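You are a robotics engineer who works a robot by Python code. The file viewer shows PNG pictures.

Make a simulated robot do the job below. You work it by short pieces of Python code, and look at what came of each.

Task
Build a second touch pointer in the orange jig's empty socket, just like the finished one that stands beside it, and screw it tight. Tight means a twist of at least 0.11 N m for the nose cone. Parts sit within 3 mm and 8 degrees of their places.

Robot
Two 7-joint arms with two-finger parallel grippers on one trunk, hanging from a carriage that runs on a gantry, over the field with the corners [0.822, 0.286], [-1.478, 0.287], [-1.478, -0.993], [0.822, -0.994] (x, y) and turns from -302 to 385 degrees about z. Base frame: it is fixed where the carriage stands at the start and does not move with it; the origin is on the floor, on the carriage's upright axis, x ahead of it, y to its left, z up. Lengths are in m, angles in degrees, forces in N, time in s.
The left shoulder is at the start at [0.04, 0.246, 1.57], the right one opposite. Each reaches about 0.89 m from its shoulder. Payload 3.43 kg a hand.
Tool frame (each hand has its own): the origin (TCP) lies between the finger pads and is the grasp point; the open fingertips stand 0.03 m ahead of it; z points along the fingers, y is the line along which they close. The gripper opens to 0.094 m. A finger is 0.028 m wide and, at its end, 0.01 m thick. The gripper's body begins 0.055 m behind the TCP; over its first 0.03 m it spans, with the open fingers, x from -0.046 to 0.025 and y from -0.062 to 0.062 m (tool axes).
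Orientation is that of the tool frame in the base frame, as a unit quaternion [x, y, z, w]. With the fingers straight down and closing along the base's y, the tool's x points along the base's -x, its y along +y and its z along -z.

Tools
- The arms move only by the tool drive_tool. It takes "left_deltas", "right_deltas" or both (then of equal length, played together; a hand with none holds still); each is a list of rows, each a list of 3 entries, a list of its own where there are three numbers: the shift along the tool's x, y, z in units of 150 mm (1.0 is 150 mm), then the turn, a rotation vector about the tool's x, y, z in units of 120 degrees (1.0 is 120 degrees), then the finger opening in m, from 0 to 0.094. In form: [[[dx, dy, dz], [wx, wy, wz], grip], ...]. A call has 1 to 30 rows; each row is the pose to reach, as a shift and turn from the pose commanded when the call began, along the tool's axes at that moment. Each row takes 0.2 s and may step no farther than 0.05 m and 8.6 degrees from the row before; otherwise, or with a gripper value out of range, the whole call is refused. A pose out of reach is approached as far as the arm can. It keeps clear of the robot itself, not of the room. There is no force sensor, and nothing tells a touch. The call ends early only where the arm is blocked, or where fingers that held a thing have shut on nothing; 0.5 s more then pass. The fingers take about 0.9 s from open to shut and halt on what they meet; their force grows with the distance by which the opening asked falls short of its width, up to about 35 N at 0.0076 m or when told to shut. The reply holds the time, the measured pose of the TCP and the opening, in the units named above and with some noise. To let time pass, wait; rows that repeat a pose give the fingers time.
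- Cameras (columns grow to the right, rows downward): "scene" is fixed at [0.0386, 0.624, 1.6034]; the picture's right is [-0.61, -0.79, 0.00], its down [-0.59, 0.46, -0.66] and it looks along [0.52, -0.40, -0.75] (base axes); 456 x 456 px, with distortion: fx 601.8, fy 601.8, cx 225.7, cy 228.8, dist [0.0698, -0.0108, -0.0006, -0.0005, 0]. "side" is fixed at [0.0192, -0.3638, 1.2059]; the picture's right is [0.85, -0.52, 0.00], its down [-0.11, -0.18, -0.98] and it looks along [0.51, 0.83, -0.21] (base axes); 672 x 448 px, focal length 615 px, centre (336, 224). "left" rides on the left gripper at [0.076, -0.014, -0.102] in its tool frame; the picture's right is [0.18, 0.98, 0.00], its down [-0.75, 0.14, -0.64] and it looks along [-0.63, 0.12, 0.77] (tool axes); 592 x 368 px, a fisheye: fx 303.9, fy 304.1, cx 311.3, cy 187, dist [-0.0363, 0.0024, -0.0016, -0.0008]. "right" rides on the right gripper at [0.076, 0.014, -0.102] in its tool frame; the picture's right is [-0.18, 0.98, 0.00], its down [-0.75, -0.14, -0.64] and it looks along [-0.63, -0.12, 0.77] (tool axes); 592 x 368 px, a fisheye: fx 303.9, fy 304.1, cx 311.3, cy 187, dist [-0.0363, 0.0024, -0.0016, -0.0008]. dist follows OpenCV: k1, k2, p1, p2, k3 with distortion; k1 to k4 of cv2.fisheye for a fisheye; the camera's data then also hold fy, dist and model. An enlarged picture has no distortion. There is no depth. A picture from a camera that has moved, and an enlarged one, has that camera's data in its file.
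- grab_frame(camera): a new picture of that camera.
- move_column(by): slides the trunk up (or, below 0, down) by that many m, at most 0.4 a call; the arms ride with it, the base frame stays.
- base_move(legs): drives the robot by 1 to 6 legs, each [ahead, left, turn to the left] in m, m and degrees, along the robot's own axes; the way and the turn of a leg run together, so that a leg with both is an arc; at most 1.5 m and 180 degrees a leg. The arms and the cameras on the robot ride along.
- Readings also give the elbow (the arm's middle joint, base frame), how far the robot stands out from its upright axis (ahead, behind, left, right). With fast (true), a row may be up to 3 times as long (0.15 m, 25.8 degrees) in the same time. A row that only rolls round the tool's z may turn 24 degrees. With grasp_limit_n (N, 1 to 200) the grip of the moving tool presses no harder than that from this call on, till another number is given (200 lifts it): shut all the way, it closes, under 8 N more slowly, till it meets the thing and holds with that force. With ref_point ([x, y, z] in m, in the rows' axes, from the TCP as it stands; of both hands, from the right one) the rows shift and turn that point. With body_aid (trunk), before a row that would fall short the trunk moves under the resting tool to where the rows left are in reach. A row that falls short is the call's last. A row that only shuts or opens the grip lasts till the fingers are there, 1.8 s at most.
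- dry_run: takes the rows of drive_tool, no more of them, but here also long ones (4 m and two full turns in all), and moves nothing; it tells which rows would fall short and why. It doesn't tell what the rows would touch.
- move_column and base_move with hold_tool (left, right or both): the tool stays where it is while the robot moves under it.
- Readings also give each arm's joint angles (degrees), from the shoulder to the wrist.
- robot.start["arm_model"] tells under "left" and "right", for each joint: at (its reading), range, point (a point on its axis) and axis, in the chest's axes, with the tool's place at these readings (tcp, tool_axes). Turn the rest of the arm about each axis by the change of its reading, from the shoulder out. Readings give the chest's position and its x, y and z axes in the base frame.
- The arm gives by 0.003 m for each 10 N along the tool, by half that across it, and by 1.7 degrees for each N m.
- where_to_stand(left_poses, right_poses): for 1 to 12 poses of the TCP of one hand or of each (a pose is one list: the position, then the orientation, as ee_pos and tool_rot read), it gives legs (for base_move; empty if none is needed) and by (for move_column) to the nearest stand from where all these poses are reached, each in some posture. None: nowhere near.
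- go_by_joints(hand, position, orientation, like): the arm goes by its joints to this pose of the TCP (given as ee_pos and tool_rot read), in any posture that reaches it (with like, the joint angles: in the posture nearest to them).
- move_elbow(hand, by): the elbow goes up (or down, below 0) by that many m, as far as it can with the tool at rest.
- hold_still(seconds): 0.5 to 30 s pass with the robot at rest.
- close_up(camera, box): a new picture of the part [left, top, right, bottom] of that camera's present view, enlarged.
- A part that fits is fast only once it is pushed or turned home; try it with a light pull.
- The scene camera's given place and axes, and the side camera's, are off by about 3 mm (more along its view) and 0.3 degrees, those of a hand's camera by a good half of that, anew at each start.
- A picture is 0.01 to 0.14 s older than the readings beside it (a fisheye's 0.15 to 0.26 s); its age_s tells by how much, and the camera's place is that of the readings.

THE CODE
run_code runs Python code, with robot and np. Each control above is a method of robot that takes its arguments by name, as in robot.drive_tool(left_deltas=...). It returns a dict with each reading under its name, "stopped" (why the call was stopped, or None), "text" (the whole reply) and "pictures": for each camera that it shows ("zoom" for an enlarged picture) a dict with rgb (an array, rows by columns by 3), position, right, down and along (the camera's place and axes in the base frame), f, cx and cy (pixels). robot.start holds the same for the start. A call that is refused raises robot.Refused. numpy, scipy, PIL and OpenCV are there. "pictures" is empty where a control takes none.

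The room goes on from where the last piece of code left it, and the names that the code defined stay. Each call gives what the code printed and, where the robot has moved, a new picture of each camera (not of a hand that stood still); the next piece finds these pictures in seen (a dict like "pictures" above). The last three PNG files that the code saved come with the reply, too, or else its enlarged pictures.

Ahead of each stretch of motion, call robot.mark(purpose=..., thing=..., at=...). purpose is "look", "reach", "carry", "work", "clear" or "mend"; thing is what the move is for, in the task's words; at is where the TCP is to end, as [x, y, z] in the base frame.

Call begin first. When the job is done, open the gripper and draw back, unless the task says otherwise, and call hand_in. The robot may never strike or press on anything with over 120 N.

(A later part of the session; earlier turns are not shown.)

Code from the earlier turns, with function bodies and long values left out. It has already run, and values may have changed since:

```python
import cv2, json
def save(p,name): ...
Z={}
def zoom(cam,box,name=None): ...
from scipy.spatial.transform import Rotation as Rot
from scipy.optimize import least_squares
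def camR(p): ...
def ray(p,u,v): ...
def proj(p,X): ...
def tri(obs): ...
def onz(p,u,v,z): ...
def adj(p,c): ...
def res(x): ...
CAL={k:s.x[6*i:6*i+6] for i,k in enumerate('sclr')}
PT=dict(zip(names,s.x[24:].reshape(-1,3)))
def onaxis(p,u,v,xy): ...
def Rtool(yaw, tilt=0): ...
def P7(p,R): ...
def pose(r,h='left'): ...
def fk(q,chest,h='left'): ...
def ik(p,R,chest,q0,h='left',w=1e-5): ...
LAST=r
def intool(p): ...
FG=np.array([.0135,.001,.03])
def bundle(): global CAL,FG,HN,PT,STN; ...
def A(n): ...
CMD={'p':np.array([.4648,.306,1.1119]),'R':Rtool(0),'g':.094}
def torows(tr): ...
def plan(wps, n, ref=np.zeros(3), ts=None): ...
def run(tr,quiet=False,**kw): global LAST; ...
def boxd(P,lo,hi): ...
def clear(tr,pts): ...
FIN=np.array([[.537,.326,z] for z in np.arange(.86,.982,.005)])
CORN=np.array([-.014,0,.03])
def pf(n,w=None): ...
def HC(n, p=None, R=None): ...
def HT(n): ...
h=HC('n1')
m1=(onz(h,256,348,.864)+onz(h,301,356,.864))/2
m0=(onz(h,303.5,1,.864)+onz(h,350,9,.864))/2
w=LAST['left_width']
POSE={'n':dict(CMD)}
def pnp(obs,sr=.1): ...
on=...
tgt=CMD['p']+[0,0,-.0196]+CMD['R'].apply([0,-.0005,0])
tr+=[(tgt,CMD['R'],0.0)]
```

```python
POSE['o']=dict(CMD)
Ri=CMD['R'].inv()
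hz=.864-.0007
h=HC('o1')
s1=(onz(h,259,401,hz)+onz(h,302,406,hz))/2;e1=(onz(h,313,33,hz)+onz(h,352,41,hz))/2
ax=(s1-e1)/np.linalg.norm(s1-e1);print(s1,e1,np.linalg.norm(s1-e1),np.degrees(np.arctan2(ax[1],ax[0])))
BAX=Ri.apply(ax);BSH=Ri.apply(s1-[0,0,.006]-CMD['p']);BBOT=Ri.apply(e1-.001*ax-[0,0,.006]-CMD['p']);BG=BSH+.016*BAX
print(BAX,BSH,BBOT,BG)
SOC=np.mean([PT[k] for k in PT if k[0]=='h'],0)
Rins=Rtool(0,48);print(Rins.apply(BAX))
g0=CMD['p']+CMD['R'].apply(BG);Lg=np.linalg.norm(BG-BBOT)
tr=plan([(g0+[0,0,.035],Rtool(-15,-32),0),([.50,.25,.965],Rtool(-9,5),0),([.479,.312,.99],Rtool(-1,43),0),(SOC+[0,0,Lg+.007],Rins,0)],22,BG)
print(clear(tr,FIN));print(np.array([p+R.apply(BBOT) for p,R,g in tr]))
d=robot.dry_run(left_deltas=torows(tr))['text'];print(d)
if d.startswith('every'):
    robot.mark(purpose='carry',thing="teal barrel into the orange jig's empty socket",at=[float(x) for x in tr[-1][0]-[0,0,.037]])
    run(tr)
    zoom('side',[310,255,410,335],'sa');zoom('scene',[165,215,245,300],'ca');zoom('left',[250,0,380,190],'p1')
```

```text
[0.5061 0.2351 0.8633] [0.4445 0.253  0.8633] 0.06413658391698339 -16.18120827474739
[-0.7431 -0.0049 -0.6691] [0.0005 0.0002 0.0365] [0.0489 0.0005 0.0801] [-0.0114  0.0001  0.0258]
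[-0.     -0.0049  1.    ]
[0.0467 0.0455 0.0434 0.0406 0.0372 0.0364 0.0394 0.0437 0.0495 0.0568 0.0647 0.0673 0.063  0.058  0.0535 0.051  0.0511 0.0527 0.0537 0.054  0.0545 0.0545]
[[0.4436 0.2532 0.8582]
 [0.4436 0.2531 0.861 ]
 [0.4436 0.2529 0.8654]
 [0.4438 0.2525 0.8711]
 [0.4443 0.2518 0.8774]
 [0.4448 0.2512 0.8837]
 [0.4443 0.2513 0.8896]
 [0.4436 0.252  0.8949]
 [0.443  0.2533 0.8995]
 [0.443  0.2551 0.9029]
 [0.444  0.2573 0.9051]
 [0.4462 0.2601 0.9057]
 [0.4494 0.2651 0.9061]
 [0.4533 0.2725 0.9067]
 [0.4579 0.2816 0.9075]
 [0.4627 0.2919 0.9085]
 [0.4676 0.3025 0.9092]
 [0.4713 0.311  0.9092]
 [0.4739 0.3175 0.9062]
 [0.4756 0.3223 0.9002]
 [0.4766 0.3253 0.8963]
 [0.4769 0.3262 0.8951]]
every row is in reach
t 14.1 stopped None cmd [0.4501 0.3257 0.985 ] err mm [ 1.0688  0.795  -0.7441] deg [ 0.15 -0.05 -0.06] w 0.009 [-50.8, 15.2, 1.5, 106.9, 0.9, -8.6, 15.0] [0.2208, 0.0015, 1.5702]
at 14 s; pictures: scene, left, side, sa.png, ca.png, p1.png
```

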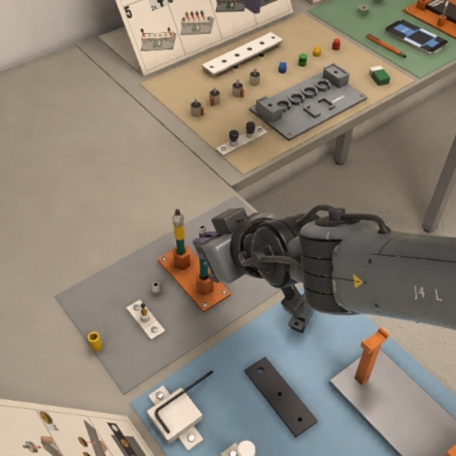

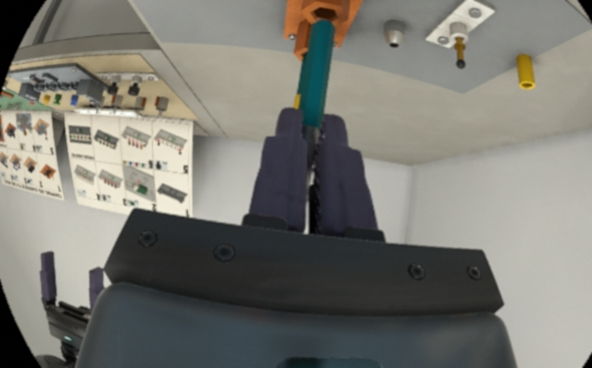

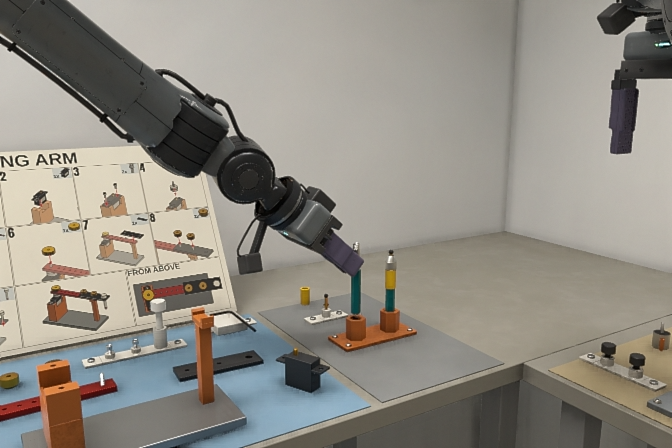

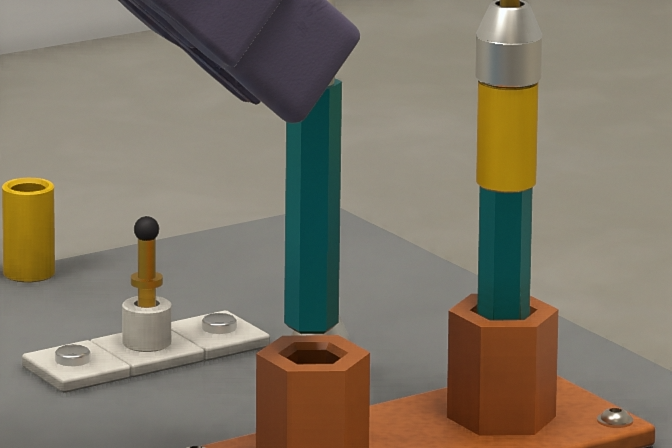

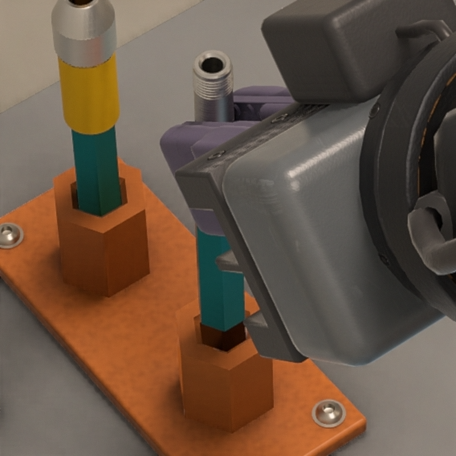

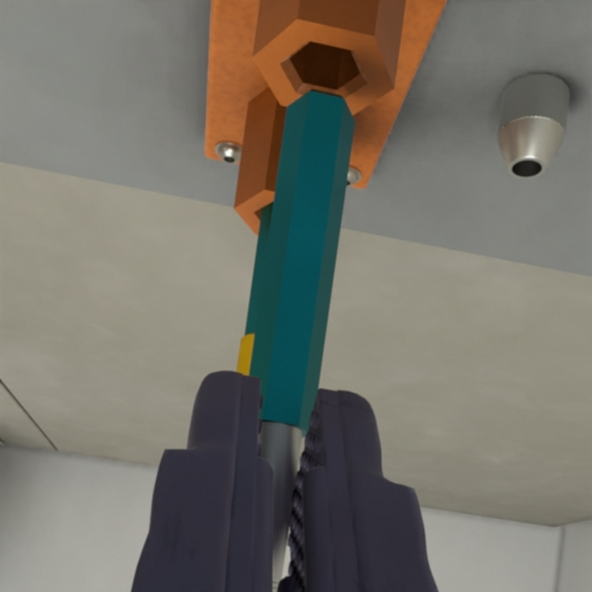

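```python
POSE['p']=dict(CMD)
from scipy.ndimage import gaussian_filter1d
def edge(img,v,u0,hw=5,dv=2):
    row=img[int(v)-dv:int(v)+dv+1].astype(float).mean(0)
    g=np.linalg.norm(gaussian_filter1d(row,1.0,axis=0,order=1),axis=1)
    lo=int(round(u0))-hw;i=lo+np.argmax(g[lo:lo+2*hw+1])
    return i+.5*(g[i-1]-g[i+1])/(g[i-1]-2*g[i]+g[i+1])
def lat(p,v,uL,uR,xy,hw=4):
    l=edge(p['rgb'],v,uL,hw);r=edge(p['rgb'],v,uR,hw)
    def f(u):
        o,d=ray(p,u,v);t=np.dot(np.array(xy)-o[:2],d[:2])/np.dot(d[:2],d[:2]);P=o+t*d
        n=np.array([d[1],-d[0]]);n/=np.linalg.norm(n);return P[2],np.dot(P[:2]-xy,n),n
    a_,b_=f(l),f(r)
    print(f'v={v} L={l:.1f} R={r:.1f} z={(a_[0]+b_[0])/2:.4f} off={(a_[1]+b_[1])*500:.2f}mm width={(b_[1]-a_[1])*1000:.2f} dir={a_[2]}')
    return (a_[1]+b_[1])/2,(a_[2]+b_[2])/2
S2=SOC[:2]
p=A('sa')
for v,l,r in ((135,287,341),(220,286,340),(310,284,338),(380,257,369),(430,256,368)): lat(p,v,l,r,S2)
for v,l,r in ((135,301,334),(310,300,332),(390,286,345)): lat(p,v,l,r,S2)
print(onaxis(p,284.5,320,S2))
p=A('ca')
for v,l,r in ((100,194,233),(295,199,244),(375,182,272)): lat(p,v,l,r,S2)
print(onaxis(p,212,66,S2))
zoom('left',[290,0,355,50],'p2');zoom('side',[325,228,415,288],'sb');zoom('scene',[178,208,228,258],'cb')
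```

```text
v=135 L=285.7 R=340.6 z=0.9459 off=-0.25mm width=13.74 dir=[ 0.8382 -0.5454]
v=220 L=284.7 R=339.4 z=0.9235 off=-0.38mm width=13.79 dir=[ 0.8383 -0.5452]
v=310 L=283.9 R=338.3 z=0.8995 off=-0.49mm width=13.78 dir=[ 0.8384 -0.5451]
v=380 L=255.7 R=369.3 z=0.8808 off=-0.03mm width=28.92 dir=[ 0.843  -0.5379]
v=430 L=255.5 R=368.6 z=0.8672 off=-0.05mm width=28.89 dir=[ 0.843  -0.5379]
v=135 L=300.5 R=337.3 z=0.9459 off=1.19mm width=9.21 dir=[ 0.8357 -0.5491]
v=310 L=298.8 R=335.3 z=0.8995 off=1.03mm width=9.25 dir=[ 0.8359 -0.5489]
v=390 L=286.8 R=344.4 z=0.8780 off=0.79mm width=14.68 dir=[ 0.8378 -0.5459]
(np.float64(0.8968), -0.0072)
v=100 L=193.9 R=232.9 z=0.9841 off=-0.10mm width=9.82 dir=[-0.5547 -0.8321]
v=295 L=199.1 R=243.8 z=0.9031 off=-0.24mm width=12.09 dir=[-0.5527 -0.8334]
v=375 L=181.8 R=272.4 z=0.8664 off=0.35mm width=25.28 dir=[-0.5433 -0.8396]
(np.float64(0.9971), -0.0001)
at 14 s; pictures: p2.png, sb.png, cb.png
```

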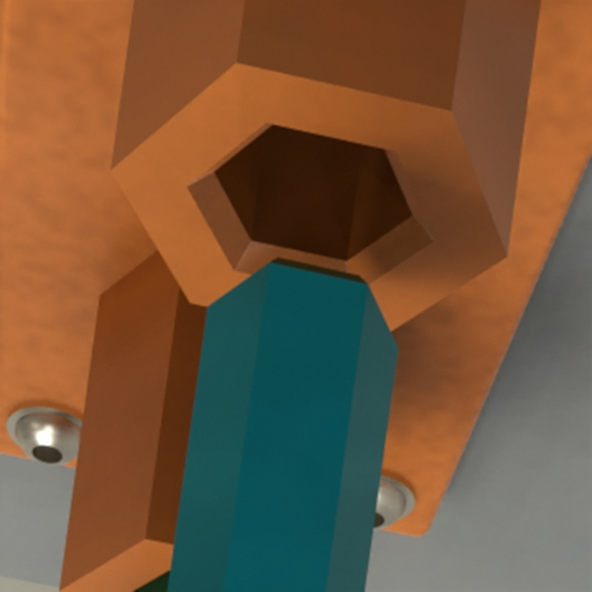

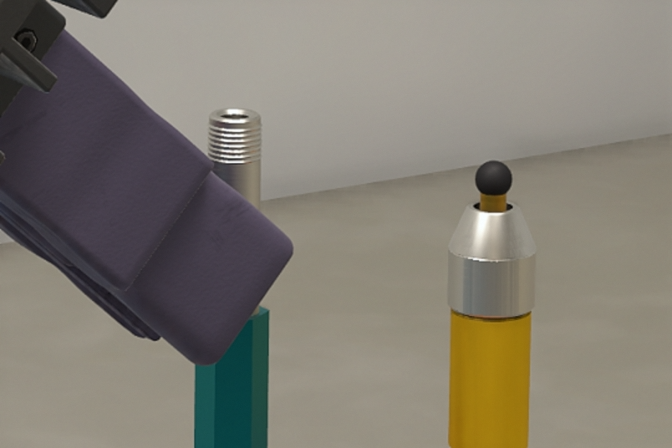

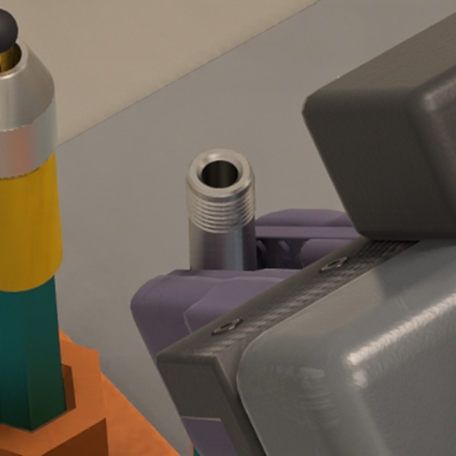

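```python
b0=CMD['p']+CMD['R'].apply(BBOT)
Rn=Rot.from_rotvec(np.radians([-0.25,-0.2,0]))*CMD['R']
d=np.array([.00012,-.00065,0])
tr=plan([(b0+d+[0,0,-.005],Rn,0),(b0+d+[0,0,-.013],Rn,0),(b0+d+[0,0,-.0388],Rn,0)],12,BBOT,ts=[.2,.48,1])
run(tr)
zoom('side',[320,245,430,345],'sc');zoom('left',[250,0,380,190],'q1')
p=A('sc')
```

```text
t 16.8 stopped None cmd [0.4499 0.3254 0.9462] err mm [1.9625 0.6528 1.0484] deg [ 0.25 -0.21  0.  ] w 0.009 [-46.6, 14.2, 0.1, 98.5, 1.1, -3.7, 14.1] [0.2207, 0.0017, 1.5702]
at 17 s; pictures: scene, left, side, sc.png, q1.png
```

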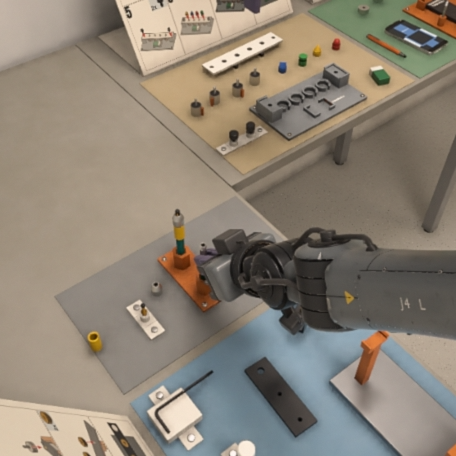

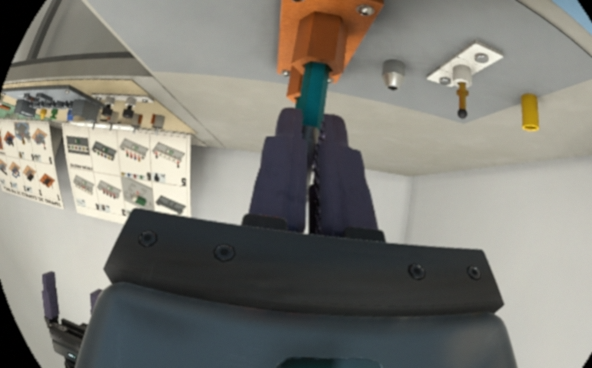

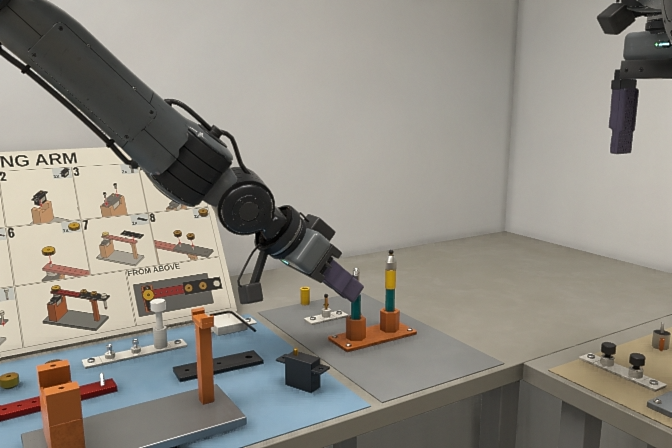

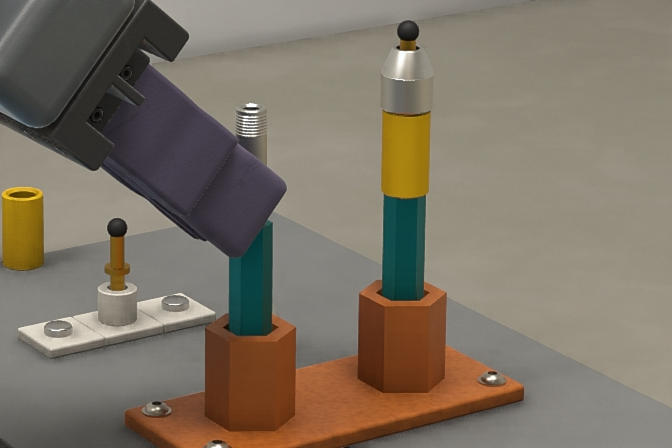

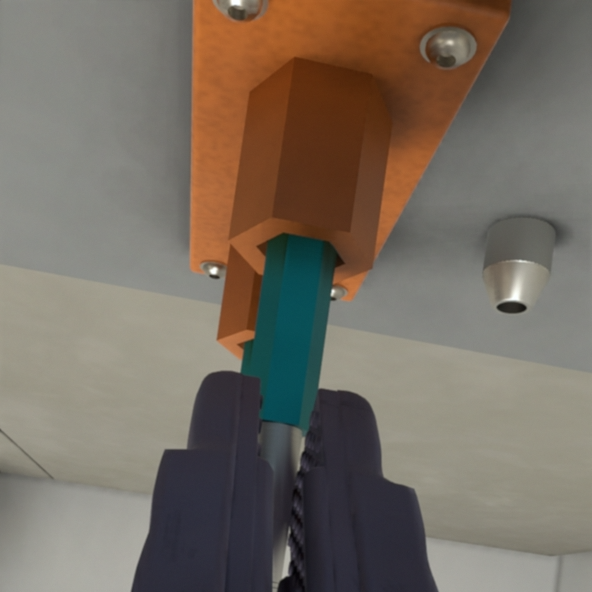

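```python
POSE['q']=dict(CMD)
zoom('side',[330,255,420,315],'sd')
F=PT['ballF'][:2]
print('before: top',onaxis(A('sb'),235,116,S2),'shoulder',onaxis(A('sb'),270,310,S2),'finger',onaxis(A('sb'),293,250,S2))
p=A('sc');print('now: top',onaxis(p,252,107,S2),'shoulder',onaxis(p,273,223,S2),'finger',onaxis(p,286.5,187,S2),'finished shoulder',onaxis(p,428,192,F),onaxis(A('s1'),304,320,F))
zoom('left',[430,30,560,145],'q2')
for k in ('ballN','w1','w2','sleeve'): print(k,proj(HC('q2'),PT[k]))
```

```text
before: top (np.float64(0.9973), 0.0002) shoulder (np.float64(0.9599), 0.007) finger (np.float64(0.9717), 0.0112)
now: top (np.float64(0.9608), 0.0001) shoulder (np.float64(0.9228), 0.007) finger (np.float64(0.9348), 0.0111) finished shoulder (np.float64(0.9228), 0.0075) (np.float64(0.9228), 0.0078)
ballN [ 94.6687 447.1407]
w1 [178.4273 290.3564]
w2 [ 54.3744 370.0767]
sleeve [327.8629 463.0414]
at 17 s; pictures: sd.png, q2.png
```

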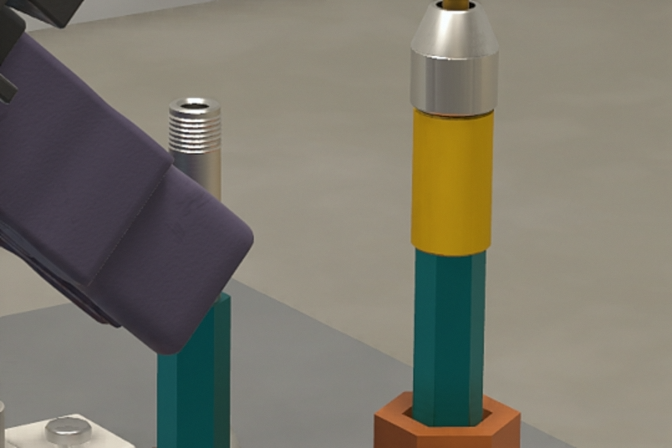

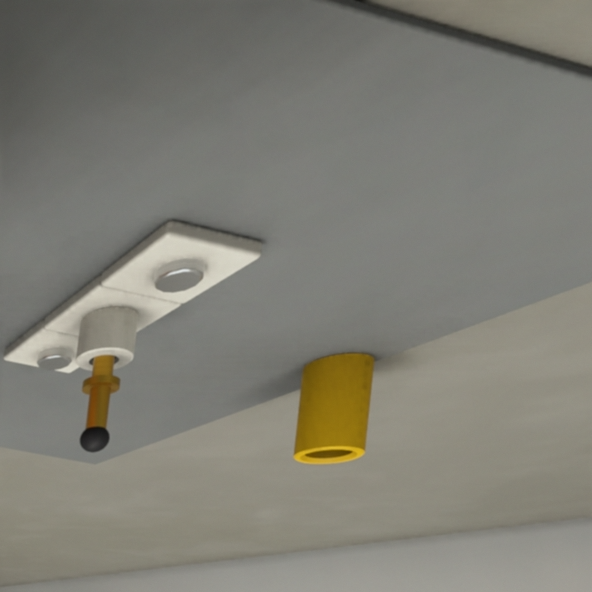

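```python
TIP=np.array([0,0,.03]);R0=Rtool(0)
BAR=np.array([[S2[0],S2[1],z] for z in np.arange(.86,.962,.005)])
def fl(x): return [float(v) for v in x]
t0=CMD['p']+CMD['R'].apply(TIP);print(t0)
SL=np.r_[PT['sleeve'][:2]+[-.0003,-.0005],.865]
robot.mark(purpose='clear',thing='teal barrel',at=fl(CMD['p']))
run([(CMD['p'],CMD['R'],.034)])
tr=plan([(t0+[-.028,0,.038],Rtool(0,42),.034),([.452,.40,.975],Rtool(0,20),.034),(SL+[-.002,-.004,.05],Rtool(0,1),.034),(SL,R0,.034)],20,TIP)
print(clear(tr,FIN));print(clear(tr,BAR));print(clear(tr,PT['sleeve'][None]));print(clear(tr,PT['ballN'][None]))
d=robot.dry_run(left_deltas=torows(tr))['text'];print(d)
if d.startswith('every'):
    robot.mark(purpose='reach',thing='yellow sleeve',at=fl(tr[-1][0]))
    run(tr)
    zoom('side',[270,262,360,322],'se');zoom('scene',[55,290,135,370],'ce');zoom('left',[240,60,380,200],'t1')
    for n in ('se','ce'): pf(n)
```

```text
[0.4723 0.3254 0.9262]
t 17.7 stopped None cmd [0.4499 0.3254 0.9462] err mm [ 1.1625 -0.2472 -0.3516] deg [-0.11  0.15 -0.04] w 0.034 [-46.5, 14.4, 0.1, 98.4, 0.7, -3.9, 14.5] [0.2208, 0.0015, 1.5701]
[0.0564 0.0614 0.0695 0.0783 0.0814 0.08   0.0776 0.0763 0.0801 0.0863 0.0954 0.102  0.1028 0.1067 0.1103 0.1109 0.1119 0.1126 0.1128 0.1128]
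[0.     0.0015 0.0094 0.0198 0.026  0.0268 0.0265 0.0294 0.0427 0.0568 0.0739 0.0932 0.1101 0.1142 0.1164 0.1148 0.113  0.1128 0.113  0.113 ]
[0.1529 0.1557 0.1612 0.1687 0.1732 0.1681 0.156  0.1413 0.128  0.1164 0.1013 0.0851 0.0704 0.0564 0.0416 0.0267 0.0099 0.     0.     0.    ]
[0.0772 0.0816 0.09   0.1011 0.1078 0.1056 0.0994 0.0939 0.0918 0.0895 0.0826 0.0722 0.061  0.0537 0.0492 0.0446 0.0432 0.0439 0.0441 0.0441]
every row is in reach
t 22.0 stopped None cmd [0.4914 0.5028 0.895 ] err mm [0.2629 0.1667 0.    ] deg [ 0.11 -0.34 -0.23] w 0.034 [-12.5, 37.6, 1.1, 68.0, -51.0, -39.7, 46.4] [0.2207, 0.0015, 1.5702]
se sx,sy -1 -1 [354.273  272.5669]
se sx,sy 1 -1 [246.2481 294.2259]
se sx,sy -1 1 [276.8156 228.8826]
se sx,sy 1 1 [170.8251 249.3353]
ce sx,sy -1 -1 [267.1166 219.7473]
ce sx,sy 1 -1 [323.807  296.5907]
ce sx,sy -1 1 [139.1232 296.6497]
ce sx,sy 1 1 [194.5796 376.1615]
at 22 s; pictures: scene, left, side, se.png, ce.png, t1.png
```

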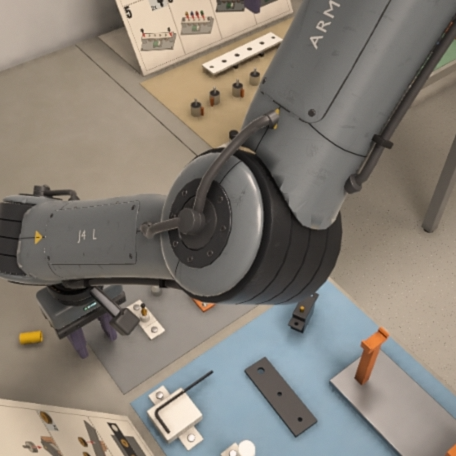

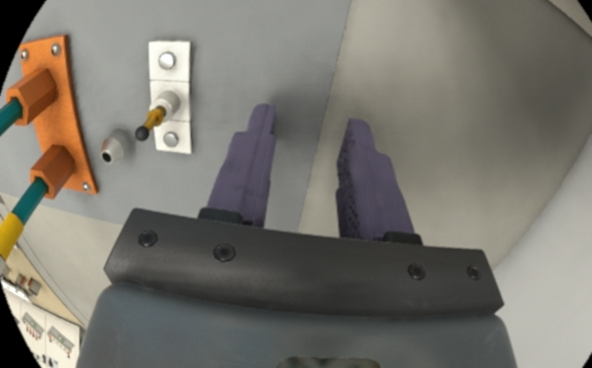

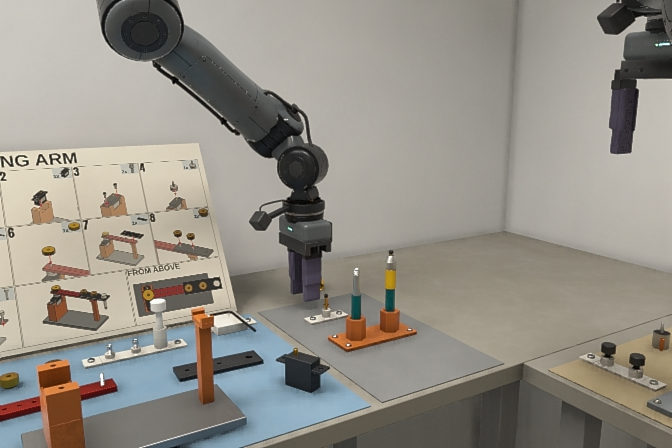

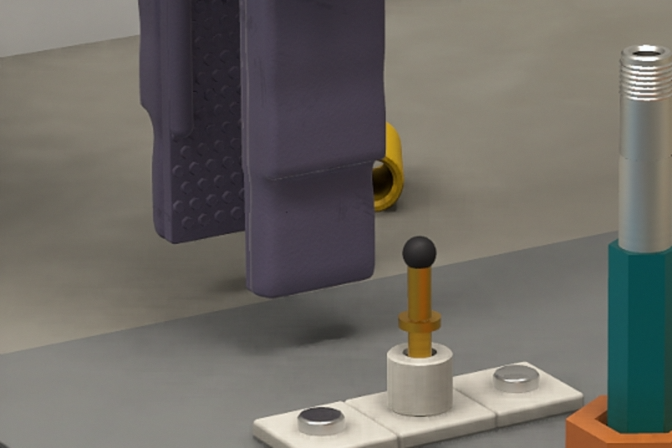

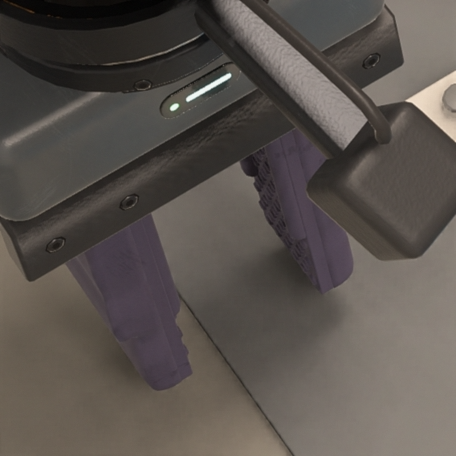

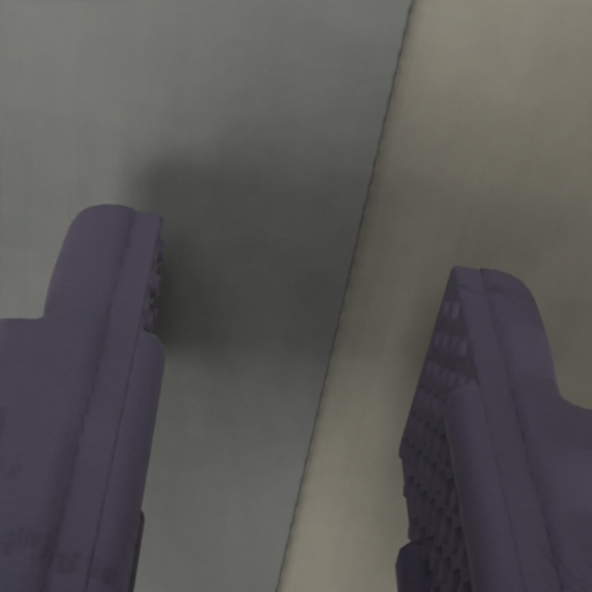

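```python
print(LAST['text'])
def ymask(img):
    hsv=cv2.cvtColor(img,cv2.COLOR_RGB2HSV);return (hsv[...,0]>17)&(hsv[...,0]<32)&(hsv[...,1]>170)&(hsv[...,2]>50)
for i in range(3):
    z=zoom('scene',[0,300,76,376],'cf');m=ymask(z['rgb']);print(np.argwhere(m).mean(0)[::-1],m.sum())
zoom('side',[290,255,380,315],'sf')
g=robot.grab_frame(camera='right')['pictures']['right'];save(g,'rr.png')
print(np.array([p+R.apply(TIP) for p,R,g in tr]))
```

```text
clock: 22.0
left_ee_pos: [0.4917, 0.503, 0.895]
left_tool_rot: [0.002, 1.0, 0.001, 0.003]
left_width: 0.034
left_joint angles: [-12.5, 37.6, 1.1, 68.0, -51.0, -39.7, 46.4]
left_elbow: [0.234, 0.4521, 1.302]
right_ee_pos: [0.6826, 0.0243, 1.1623]
right_tool_rot: [0.001, 1.0, -0.001, 0.0]
right_width: 0.0941
right_joint angles: [22.1, -7.2, -41.3, 86.7, 27.8, -110.1, 14.6]
right_elbow: [0.4053, -0.1807, 1.2659]
left joints allow a turn about the tool's z of: [270.0, -350.0]
trunk travel left (down, up): [-0.722, 0.059]
robot x, y, heading: [0.2212, 0.0021, 0.1]
stands out: [0.51, 0.094, 0.606, 0.31]
chest position: [0.2207, 0.0015, 1.5702]
chest axes: [[1.0, 0.0, 0.0], [0.0, 1.0, 0.0], [0.0, 0.0, 1.0]]
[184.4597 224.5607] 8729
[184.4746 224.5292] 8732
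[184.4822 224.5539] 8735
[[0.4706 0.3254 0.9283]
 [0.4654 0.3254 0.9348]
 [0.4572 0.3254 0.9452]
 [0.448  0.3254 0.9574]
 [0.4443 0.3257 0.9651]
 [0.445  0.3346 0.969 ]
 [0.4466 0.3522 0.972 ]
 [0.4487 0.3738 0.974 ]
 [0.4512 0.3944 0.9749]
 [0.4546 0.412  0.974 ]
 [0.4607 0.4317 0.969 ]
 [0.4684 0.452  0.9605]
 [0.4765 0.471  0.9493]
 [0.4836 0.4866 0.9361]
 [0.4884 0.4967 0.9216]
 [0.4901 0.5002 0.9068]
 [0.491  0.5019 0.89  ]
 [0.4913 0.5026 0.8763]
 [0.4914 0.5028 0.8678]
 [0.4914 0.5028 0.865 ]]
at 22 s; pictures: cf.png, sf.png, rr.png
```

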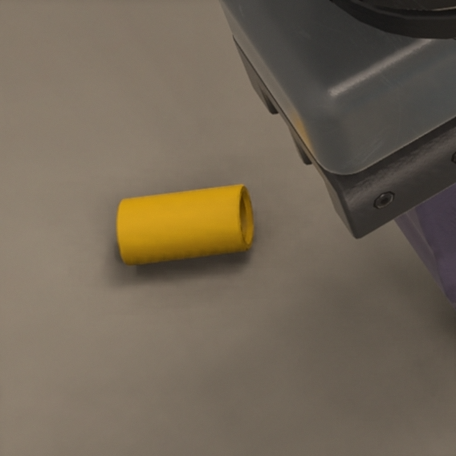

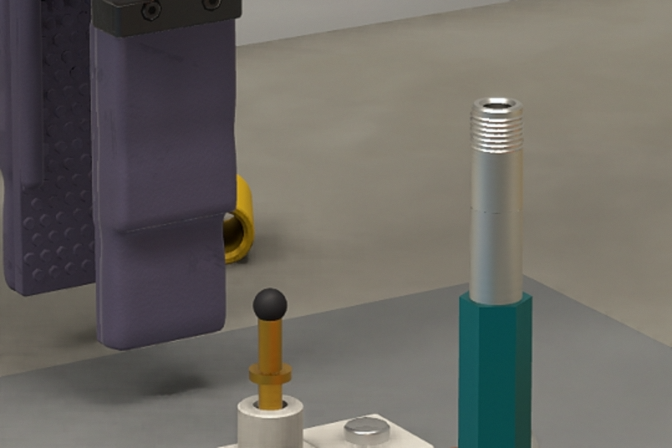

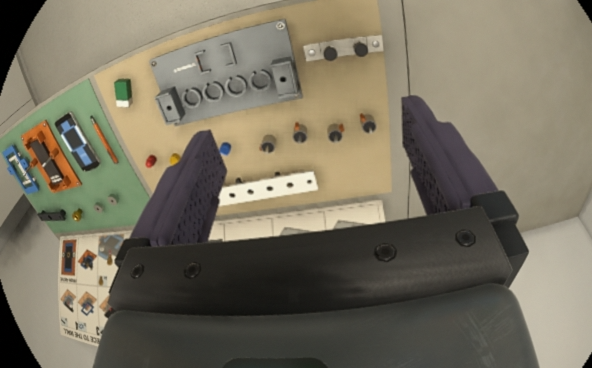

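```python
from scipy.spatial import ConvexHull
def cylpts(c,axis,r,L,n=72):
    axis=axis/np.linalg.norm(axis);u=np.cross(axis,[.3,.2,.9] if abs(axis[2])<.7 else [1,0,0]);u/=np.linalg.norm(u);v=np.cross(axis,u);t=np.linspace(0,2*np.pi,n,endpoint=False)
    ring=r*(np.outer(np.cos(t),u)+np.outer(np.sin(t),v));return np.r_[c+ring-axis*L/2,c+ring+axis*L/2]
def hulld(uv,pts):
    H=ConvexHull(uv).equations;return (pts@H[:,:2].T+H[:,2]).max(1)
def contour(mask):
    cs,_=cv2.findContours(mask.astype(np.uint8),cv2.RETR_EXTERNAL,cv2.CHAIN_APPROX_NONE);return max(cs,key=len)[:,0].astype(float)
p=A('cf');ct=contour(ymask(p['rgb']))
def dirv(y): return np.array([np.cos(np.radians(y)),np.sin(np.radians(y)),0])
for zc in (.857,.858,.859,.860):
    c0=onz(p,185,224,zc)
    s=least_squares(lambda x:hulld(proj(p,cylpts(np.r_[x[:2],zc],dirv(x[2]),x[3],x[4])),ct),np.r_[c0[:2],60,.0078,.028],x_scale=[1e-3,1e-3,1,1e-3,1e-3])
    c=np.r_[s.x[:2],zc];uv=proj(A('sf'),cylpts(c,dirv(s.x[2]),.0078,.028))
    print(zc,s.x,np.std(s.fun),'side box',uv.min(0),uv.max(0))
m=ymask(Z['sf']['rgb']);m[275:]=0;ij=np.argwhere(m);print(ij.min(0)[::-1],ij.max(0)[::-1])
```

```text
0.857 [ 0.5587  0.5692 60.879   0.0076  0.0275] 0.33439679580222076 side box [190.6912 173.7684] [256.31   269.7747]
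0.858 [ 0.558   0.5693 60.879   0.0075  0.0275] 0.33439679579894327 side box [188.0557 170.2685] [253.6414 266.2431]
0.859 [ 0.5573  0.5693 60.879   0.0075  0.0274] 0.33439679579888204 side box [185.4179 166.7654] [250.9704 262.7084]
0.86 [ 0.5566  0.5694 60.879   0.0075  0.0274] 0.334396795799886 side box [182.7778 163.2593] [248.297  259.1704]
[224 176] [253 263]
at 22 s; pictures: none, as the robot has not moved
```

```python
ch=np.array([.2207,.0015,1.5702])
SC=np.array([.5578,.5693,.8583]);ys=60.9-180;hd=dirv(ys)
Rs=Rtool(ys,-42)
Gs=SC+.005*hd;Gs[2]=.8505
c0=CMD['p']+CMD['R'].apply(CORN)
tr=plan([(c0+[.008,.005,.04],Rtool(-22,0),.036),(Gs+[-.008,-.012,.07],Rtool(-95,-25),.036),(Gs+[0,0,.03],Rs,.036)],26,CORN)
BOARD=np.array([[.378-.009*t,.525+.138*t,.853+.263*t] for t in np.linspace(0,1,20)])
def show(tr,q=None):
    q=np.array(LAST['left_joint angles']) if q is None else q
    for i,(p,R,g) in enumerate(tr):
        q,e=ik(p,R,ch,q)
        if i%3==0 or i==len(tr)-1: print(i,(p+R.apply(TIP)).round(3),q.round(0),round(e,4))
    return q
print(clear(tr,BOARD).min(),clear(tr,PT['ballN'][None]).min(),clear(tr,FIN).min(),clear(tr,BAR).min(),clear(tr,SC[None]).min())
qe=show(tr)
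print(robot.dry_run(left_deltas=torows(tr))['text'])
keep=dict(CMD)
for yp in (-30,-60,-90):
    CMD.update(p=tr[-1][0]-[0,0,.029],R=tr[-1][1])
    t2=plan([(Gs+[0,0,.05],Rtool(ys,-35),0),([.51,.46,.98],Rtool((ys+yp)/2,0),0),([.477,.326,.995],Rtool(yp,48),0)],26,CORN)
    print(yp);show(t2,qe)
CMD.update(keep)
```

```text
0.059118472869972384 0.04424593675908303 0.07281538833397234 0.0984102056907467 0.02228367225868405
0 [0.492 0.503 0.866] [-12.  37.   1.  68. -51. -40.  47.] 0.0
3 [0.493 0.505 0.88 ] [-13.  39.   1.  71. -54. -40.  45.] 0.0
6 [0.499 0.512 0.903] [-13.  44.  -1.  74. -58. -38.  38.] 0.0
9 [0.51  0.525 0.912] [ -9.  48.  -8.  73. -59. -37.  24.] 0.0
12 [0.526 0.543 0.92 ] [ -3.  51. -18.  73. -57. -42.   6.] 0.0
15 [0.542 0.56  0.925] [  1.  54. -30.  75. -49. -48. -12.] 0.0
18 [0.552 0.569 0.923] [  3.  58. -42.  79. -33. -52. -28.] 0.0
21 [0.558 0.573 0.903] [  7.  58. -60.  77.  -7. -52. -45.] 0.0
24 [0.56  0.574 0.891] [ 10.  56. -69.  74.   6. -52. -52.] 0.0
25 [0.56  0.574 0.89 ] [ 10.  56. -70.  73.   6. -51. -53.] 0.0
every row is in reach
-30
0 [0.56  0.574 0.863] [ 11.  51. -71.  66.   7. -48. -53.] 0.0
3 [0.561 0.575 0.891] [  9.  57. -66.  75.  -1. -49. -50.] 0.0
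6 [0.557 0.569 0.929] [  8.  64. -56.  84. -22. -45. -37.] 0.0
9 [0.536 0.534 0.96 ] [  7.  66. -46.  89. -48. -39.  -9.] 0.0
12 [0.511 0.485 0.978] [  2.  69. -39.  94. -56. -27.  16.] 0.0
15 [0.495 0.442 0.983] [-10.  75. -36. 101. -41. -14.  30.] 0.0
18 [0.481 0.395 0.986] [-25.  79. -36. 107. -13.  -6.  39.] 0.0
21 [0.472 0.352 0.986] [-35.  73. -37. 107.  11.  -1.  40.] 0.0
24 [0.469 0.332 0.985] [-38.  66. -37. 105.  19.   2.  39.] 0.0
25 [0.469 0.331 0.985] [-38.  66. -37. 105.  20.   2.  39.] 0.0
-60
0 [0.56  0.574 0.863] [ 11.  51. -71.  66.   7. -48. -53.] 0.0
3 [0.561 0.575 0.889] [  9.  57. -67.  74.   0. -49. -50.] 0.0
6 [0.558 0.57  0.927] [  8.  64. -57.  83. -20. -45. -39.] 0.0
9 [0.539 0.534 0.959] [  7.  68. -48.  90. -44. -39. -16.] 0.0
12 [0.515 0.486 0.978] [  5.  70. -43.  95. -54. -26.   3.] 0.0
15 [0.499 0.443 0.983] [ -2.  74. -40.  97. -47. -11.  12.] 0.0
18 [0.485 0.397 0.986] [-13.  77. -39.  99. -30.   4.  19.] 0.0
21 [0.476 0.355 0.986] [-22.  74. -38.  99. -14.  15.  23.] 0.0
24 [0.473 0.335 0.985] [-25.  71. -37.  97.  -8.  20.  24.] 0.0
25 [0.472 0.334 0.985] [-26.  71. -37.  97.  -8.  21.  24.] 0.0
-90
0 [0.56  0.574 0.863] [ 11.  51. -71.  66.   8. -48. -53.] 0.0
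3 [0.561 0.574 0.888] [  9.  57. -67.  74.   1. -49. -51.] 0.0
6 [0.559 0.571 0.926] [  8.  64. -58.  83. -18. -45. -41.] 0.0
9 [0.54  0.534 0.959] [  8.  69. -51.  91. -40. -38. -23.] 0.0
12 [0.518 0.485 0.978] [  7.  71. -47.  95. -51. -25. -10.] 0.0
15 [0.503 0.442 0.983] [  5.  72. -45.  94. -53. -10.  -6.] 0.0
18 [0.49  0.397 0.986] [  2.  71. -43.  91. -51.   7.  -4.] 0.0
21 [0.481 0.356 0.986] [ -0.  67. -42.  86. -50.  21.  -5.] 0.0
24 [0.477 0.337 0.985] [ -1.  65. -42.  83. -49.  27.  -7.] 0.0
25 [0.477 0.335 0.985] [ -1.  65. -42.  83. -49.  28.  -7.] 0.0
at 22 s; pictures: scene, side
```

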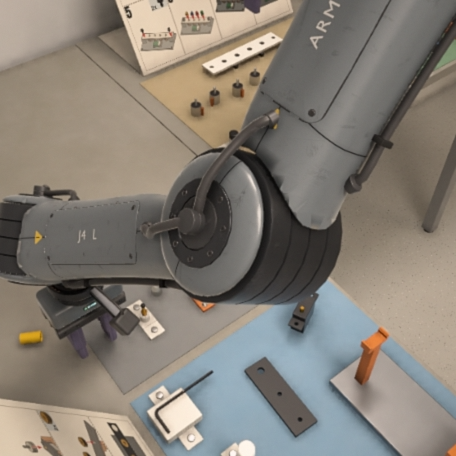

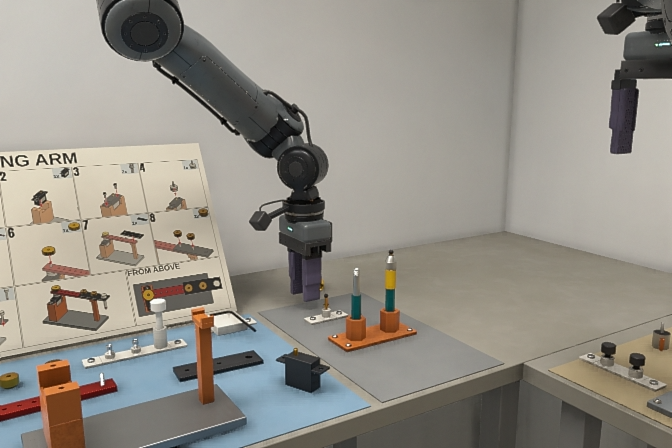

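```python
POSE['t']=dict(CMD)
zoom('left',[90,40,200,175],'t2')
for k in ('ballN','w1','w2','cone'): print(k,proj(HC('t2'),PT[k]))
tr=plan([(c0+[.008,.005,.045],Rtool(-22,0),.04),(Gs+[-.008,-.012,.08],Rtool(-97,-27),.04),(Gs+[0,0,.03],Rs,.04)],28,CORN)
d=robot.dry_run(left_deltas=torows(tr))['text'];print(d)
if d.startswith('every'):
    robot.mark(purpose='mend',thing='fallen yellow sleeve',at=fl(tr[-1][0]-[0,0,.029]))
    run(tr);POSE['u']=dict(CMD)
    zoom('side',[285,245,375,305],'sg');zoom('left',[245,85,365,200],'u1')
    pf('sg')
```

```text
ballN [363.0811 451.2351]
w1 [434.6493 196.8985]
w2 [480.5828 481.7891]
cone [200.9299 524.1325]
every row is in reach
t 28.0 stopped None cmd [0.5507 0.5565 0.9122] err mm [-0.9655  1.1181 -0.2622] deg [ 0.04  0.02 -0.01] w 0.0398 [9.5, 55.9, -69.1, 73.4, 6.3, -51.3, -53.0] [0.2207, 0.0015, 1.5702]
sg sx,sy -1 -1 [171.1679 210.627 ]
sg sx,sy 1 -1 [170.4682 114.8849]
sg sx,sy -1 1 [342.0568 208.3523]
sg sx,sy 1 1 [338.9418 112.7914]
at 28 s; pictures: scene, left, side, t2.png, sg.png, u1.png
```

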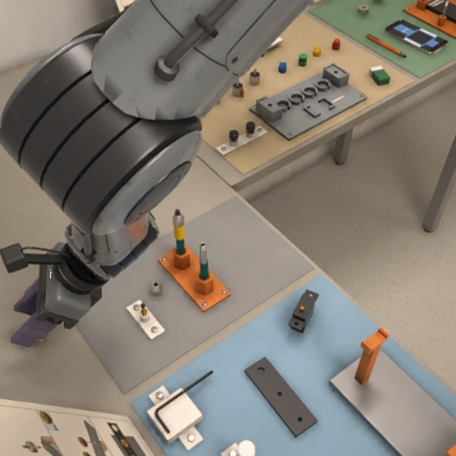

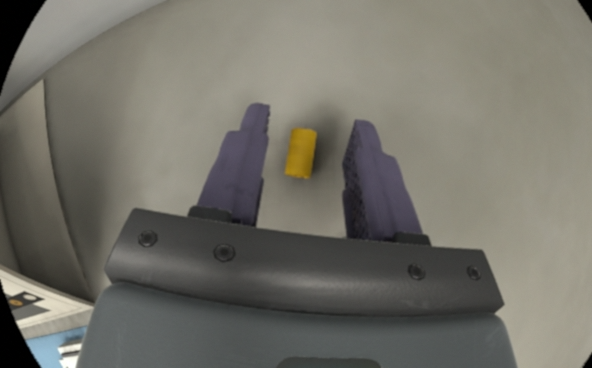

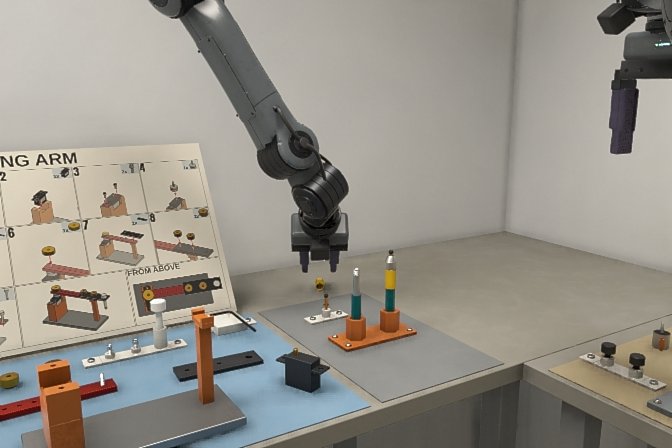

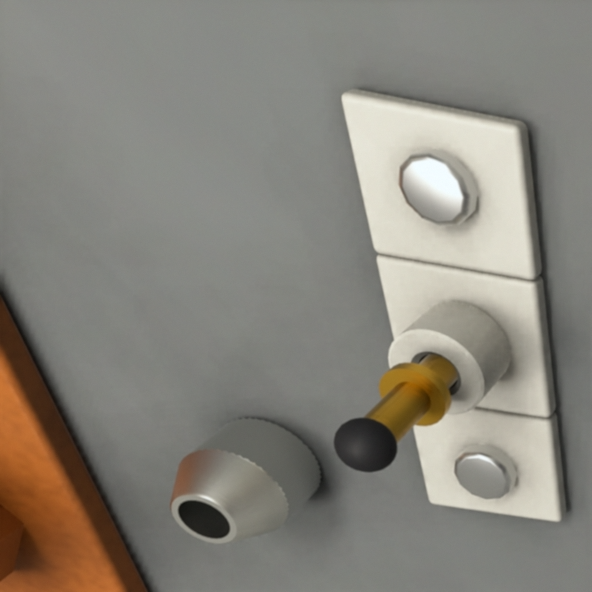

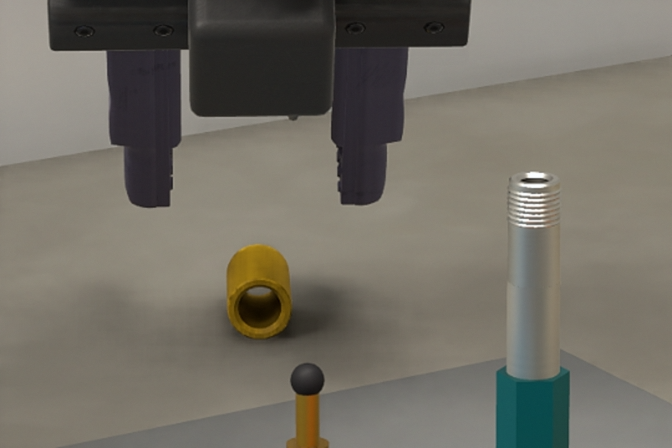

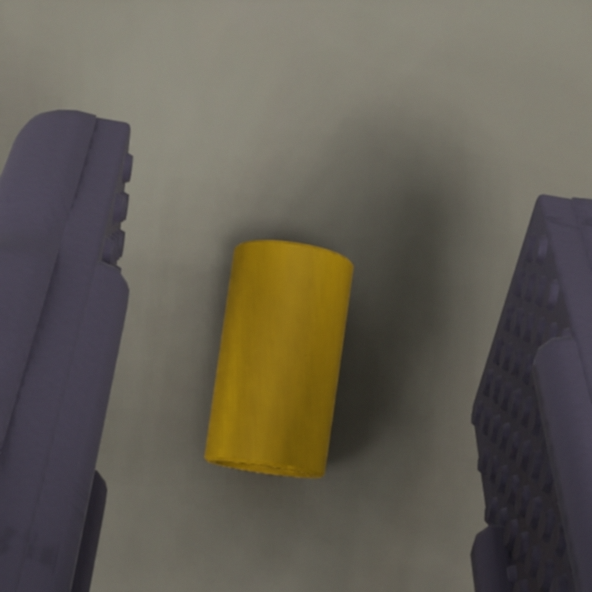

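```python
p=A('sg');m=ymask(p['rgb']);m[345:]=0;c_s=contour(m)
pc=A('cf');c_c=contour(ymask(pc['rgb']))
s=least_squares(lambda x:np.r_[hulld(proj(pc,cylpts(x[:3],dirv(x[3]),x[4],x[5])),c_c),hulld(proj(p,cylpts(x[:3],dirv(x[3]),x[4],x[5])),c_s)],np.r_[SC,60.9,.0077,.028],x_scale=[1e-3]*3+[1,1e-3,1e-3],loss='soft_l1')
print('fixed cams',s.x,np.std(s.fun));SC=s.x[:3]
h=HC('u1');c_h=contour(ymask(h['rgb']))
s=least_squares(lambda x:hulld(proj(h,cylpts(np.r_[x[:2],SC[2]-.0008],dirv(x[2]),x[3],x[4])),c_h),np.r_[SC[:2],60.9,.0077,.028],x_scale=[1e-3]*2+[1,1e-3,1e-3],loss='soft_l1')
print('hand cam',s.x,np.std(s.fun));SH=np.r_[s.x[:2],SC[2]-.0008];print(CMD['R'].inv().apply(SH-CMD['p']))
cc=CMD['p']+CMD['R'].apply(CORN)
print('corner z',onaxis(p,169,207,cc[:2]),onaxis(p,341,205,cc[:2]),'along',(cc-SH)@hd)
```

```text
fixed cams [ 0.558   0.5693  0.8581 60.9437  0.0075  0.0275] 0.5882115010592551
hand cam [ 0.5579  0.5701 60.6557  0.0076  0.0276] 0.3977344081661764
[-0.0253 -0.0003  0.0511]
corner z (np.float64(0.8817), -0.0213) (np.float64(0.8818), 0.0205) along 0.005739582763138575
at 28 s; pictures: none, as the robot has not moved
```

```python
tgt=CMD['p']+[0,0,-.0294]+CMD['R'].apply([0,-.0003,0])-.0007*hd
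tr=plan([(tgt,CMD['R'],.028)],7)
tr+=[(tgt,CMD['R'],.028),(tgt,CMD['R'],0.0)]
run(tr,grasp_limit_n=20);POSE['v']=dict(CMD)
zoom('side',[285,245,375,305],'sh');zoom('left',[245,85,365,200],'v1')
```

```text
t 30.5 stopped None cmd [0.5507 0.5572 0.8828] err mm [ 0.1562 -0.9394  0.0378] deg [ 0.17 -0.07  0.15] w 0.0149 [10.6, 50.8, -70.6, 64.9, 7.8, -47.8, -53.7] [0.2208, 0.0015, 1.5702]
at 31 s; pictures: scene, left, side, sh.png, v1.png
```

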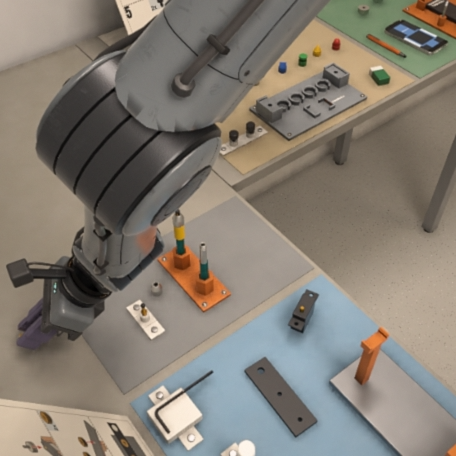

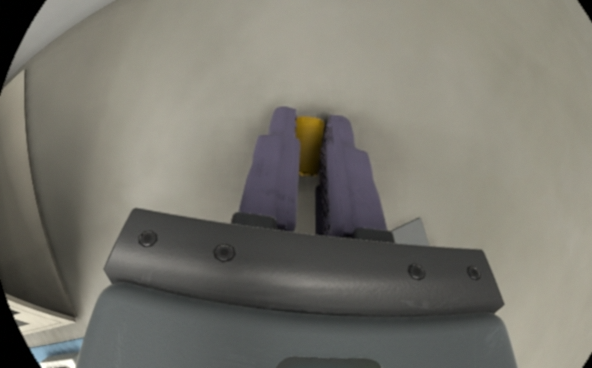

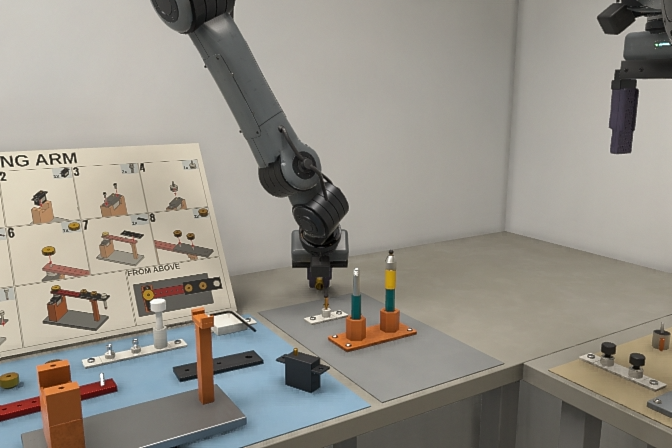

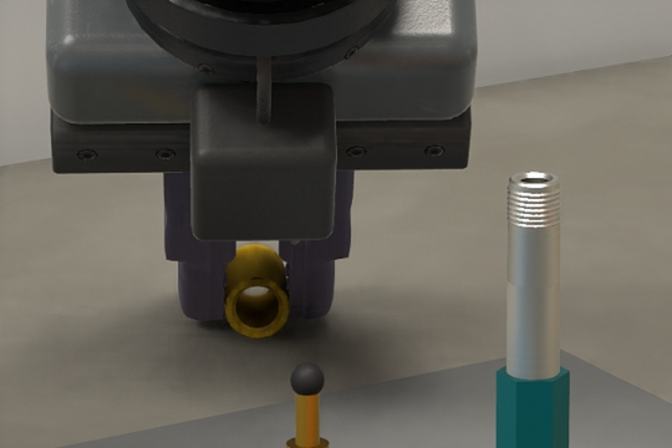

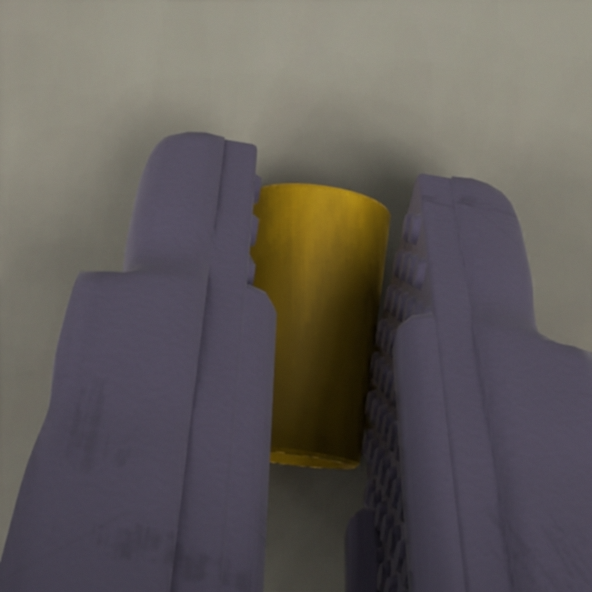

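```python
Ri=CMD['R'].inv()
SAX=Ri.apply(hd);SCT=Ri.apply(SH-CMD['p']);SCT[1]=0;SBOT=SCT-.014*SAX;print(SAX,SCT,SBOT)
BT=np.r_[S2,.9608]
Rp=Rtool(-55,48)
tr=plan([(SH+[0,0,.045],Rtool(ys+2,-35),0),([.505,.47,.985],Rtool(-88,5),0),(BT+[0,.015,.048],Rtool(-58,44),0),(BT+[0,0,.014+.012],Rp,0)],30,SCT,ts=[.14,.5,.86,1])
print(clear(tr,BOARD).min(),clear(tr,PT['ballN'][None]).min(),clear(tr,FIN).min(),clear(tr,BAR))
d=robot.dry_run(left_deltas=torows(tr))['text'];print(d)
if d.startswith('every'):
    robot.mark(purpose='carry',thing='yellow sleeve onto the barrel',at=fl(tr[-1][0]-[0,0,.05]))
    run(tr);POSE['w']=dict(CMD)
    zoom('side',[312,235,402,295],'si');zoom('left',[245,50,375,190],'w1');zoom('scene',[165,200,241,276],'cg')
```

```text
[-0.7431  0.     -0.6691] [-0.0061  0.      0.0288] [ 0.0043 -0.      0.0381]
0.08478967834830183 0.05827066171076549 0.04498309872078353 [0.0804 0.0838 0.0896 0.0979 0.1088 0.122  0.1373 0.1526 0.1633 0.1675 0.1652 0.162  0.1598 0.1527 0.1374 0.1222 0.1057 0.0892 0.0746 0.0635 0.0561 0.0492
 0.0434 0.0383 0.0321 0.0263 0.0218 0.0188 0.0172 0.0167]
every row is in reach
t 36.8 stopped None cmd [0.4623 0.3467 1.0015] err mm [-0.5951 -0.2999  0.8905] deg [ 0.04 -0.01  0.15] w 0.0148 [-32.0, 67.5, -29.7, 98.2, -7.3, 17.5, 24.9] [0.2207, 0.0015, 1.5702]
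at 37 s; pictures: scene, left, side, si.png, w1.png, cg.png
```

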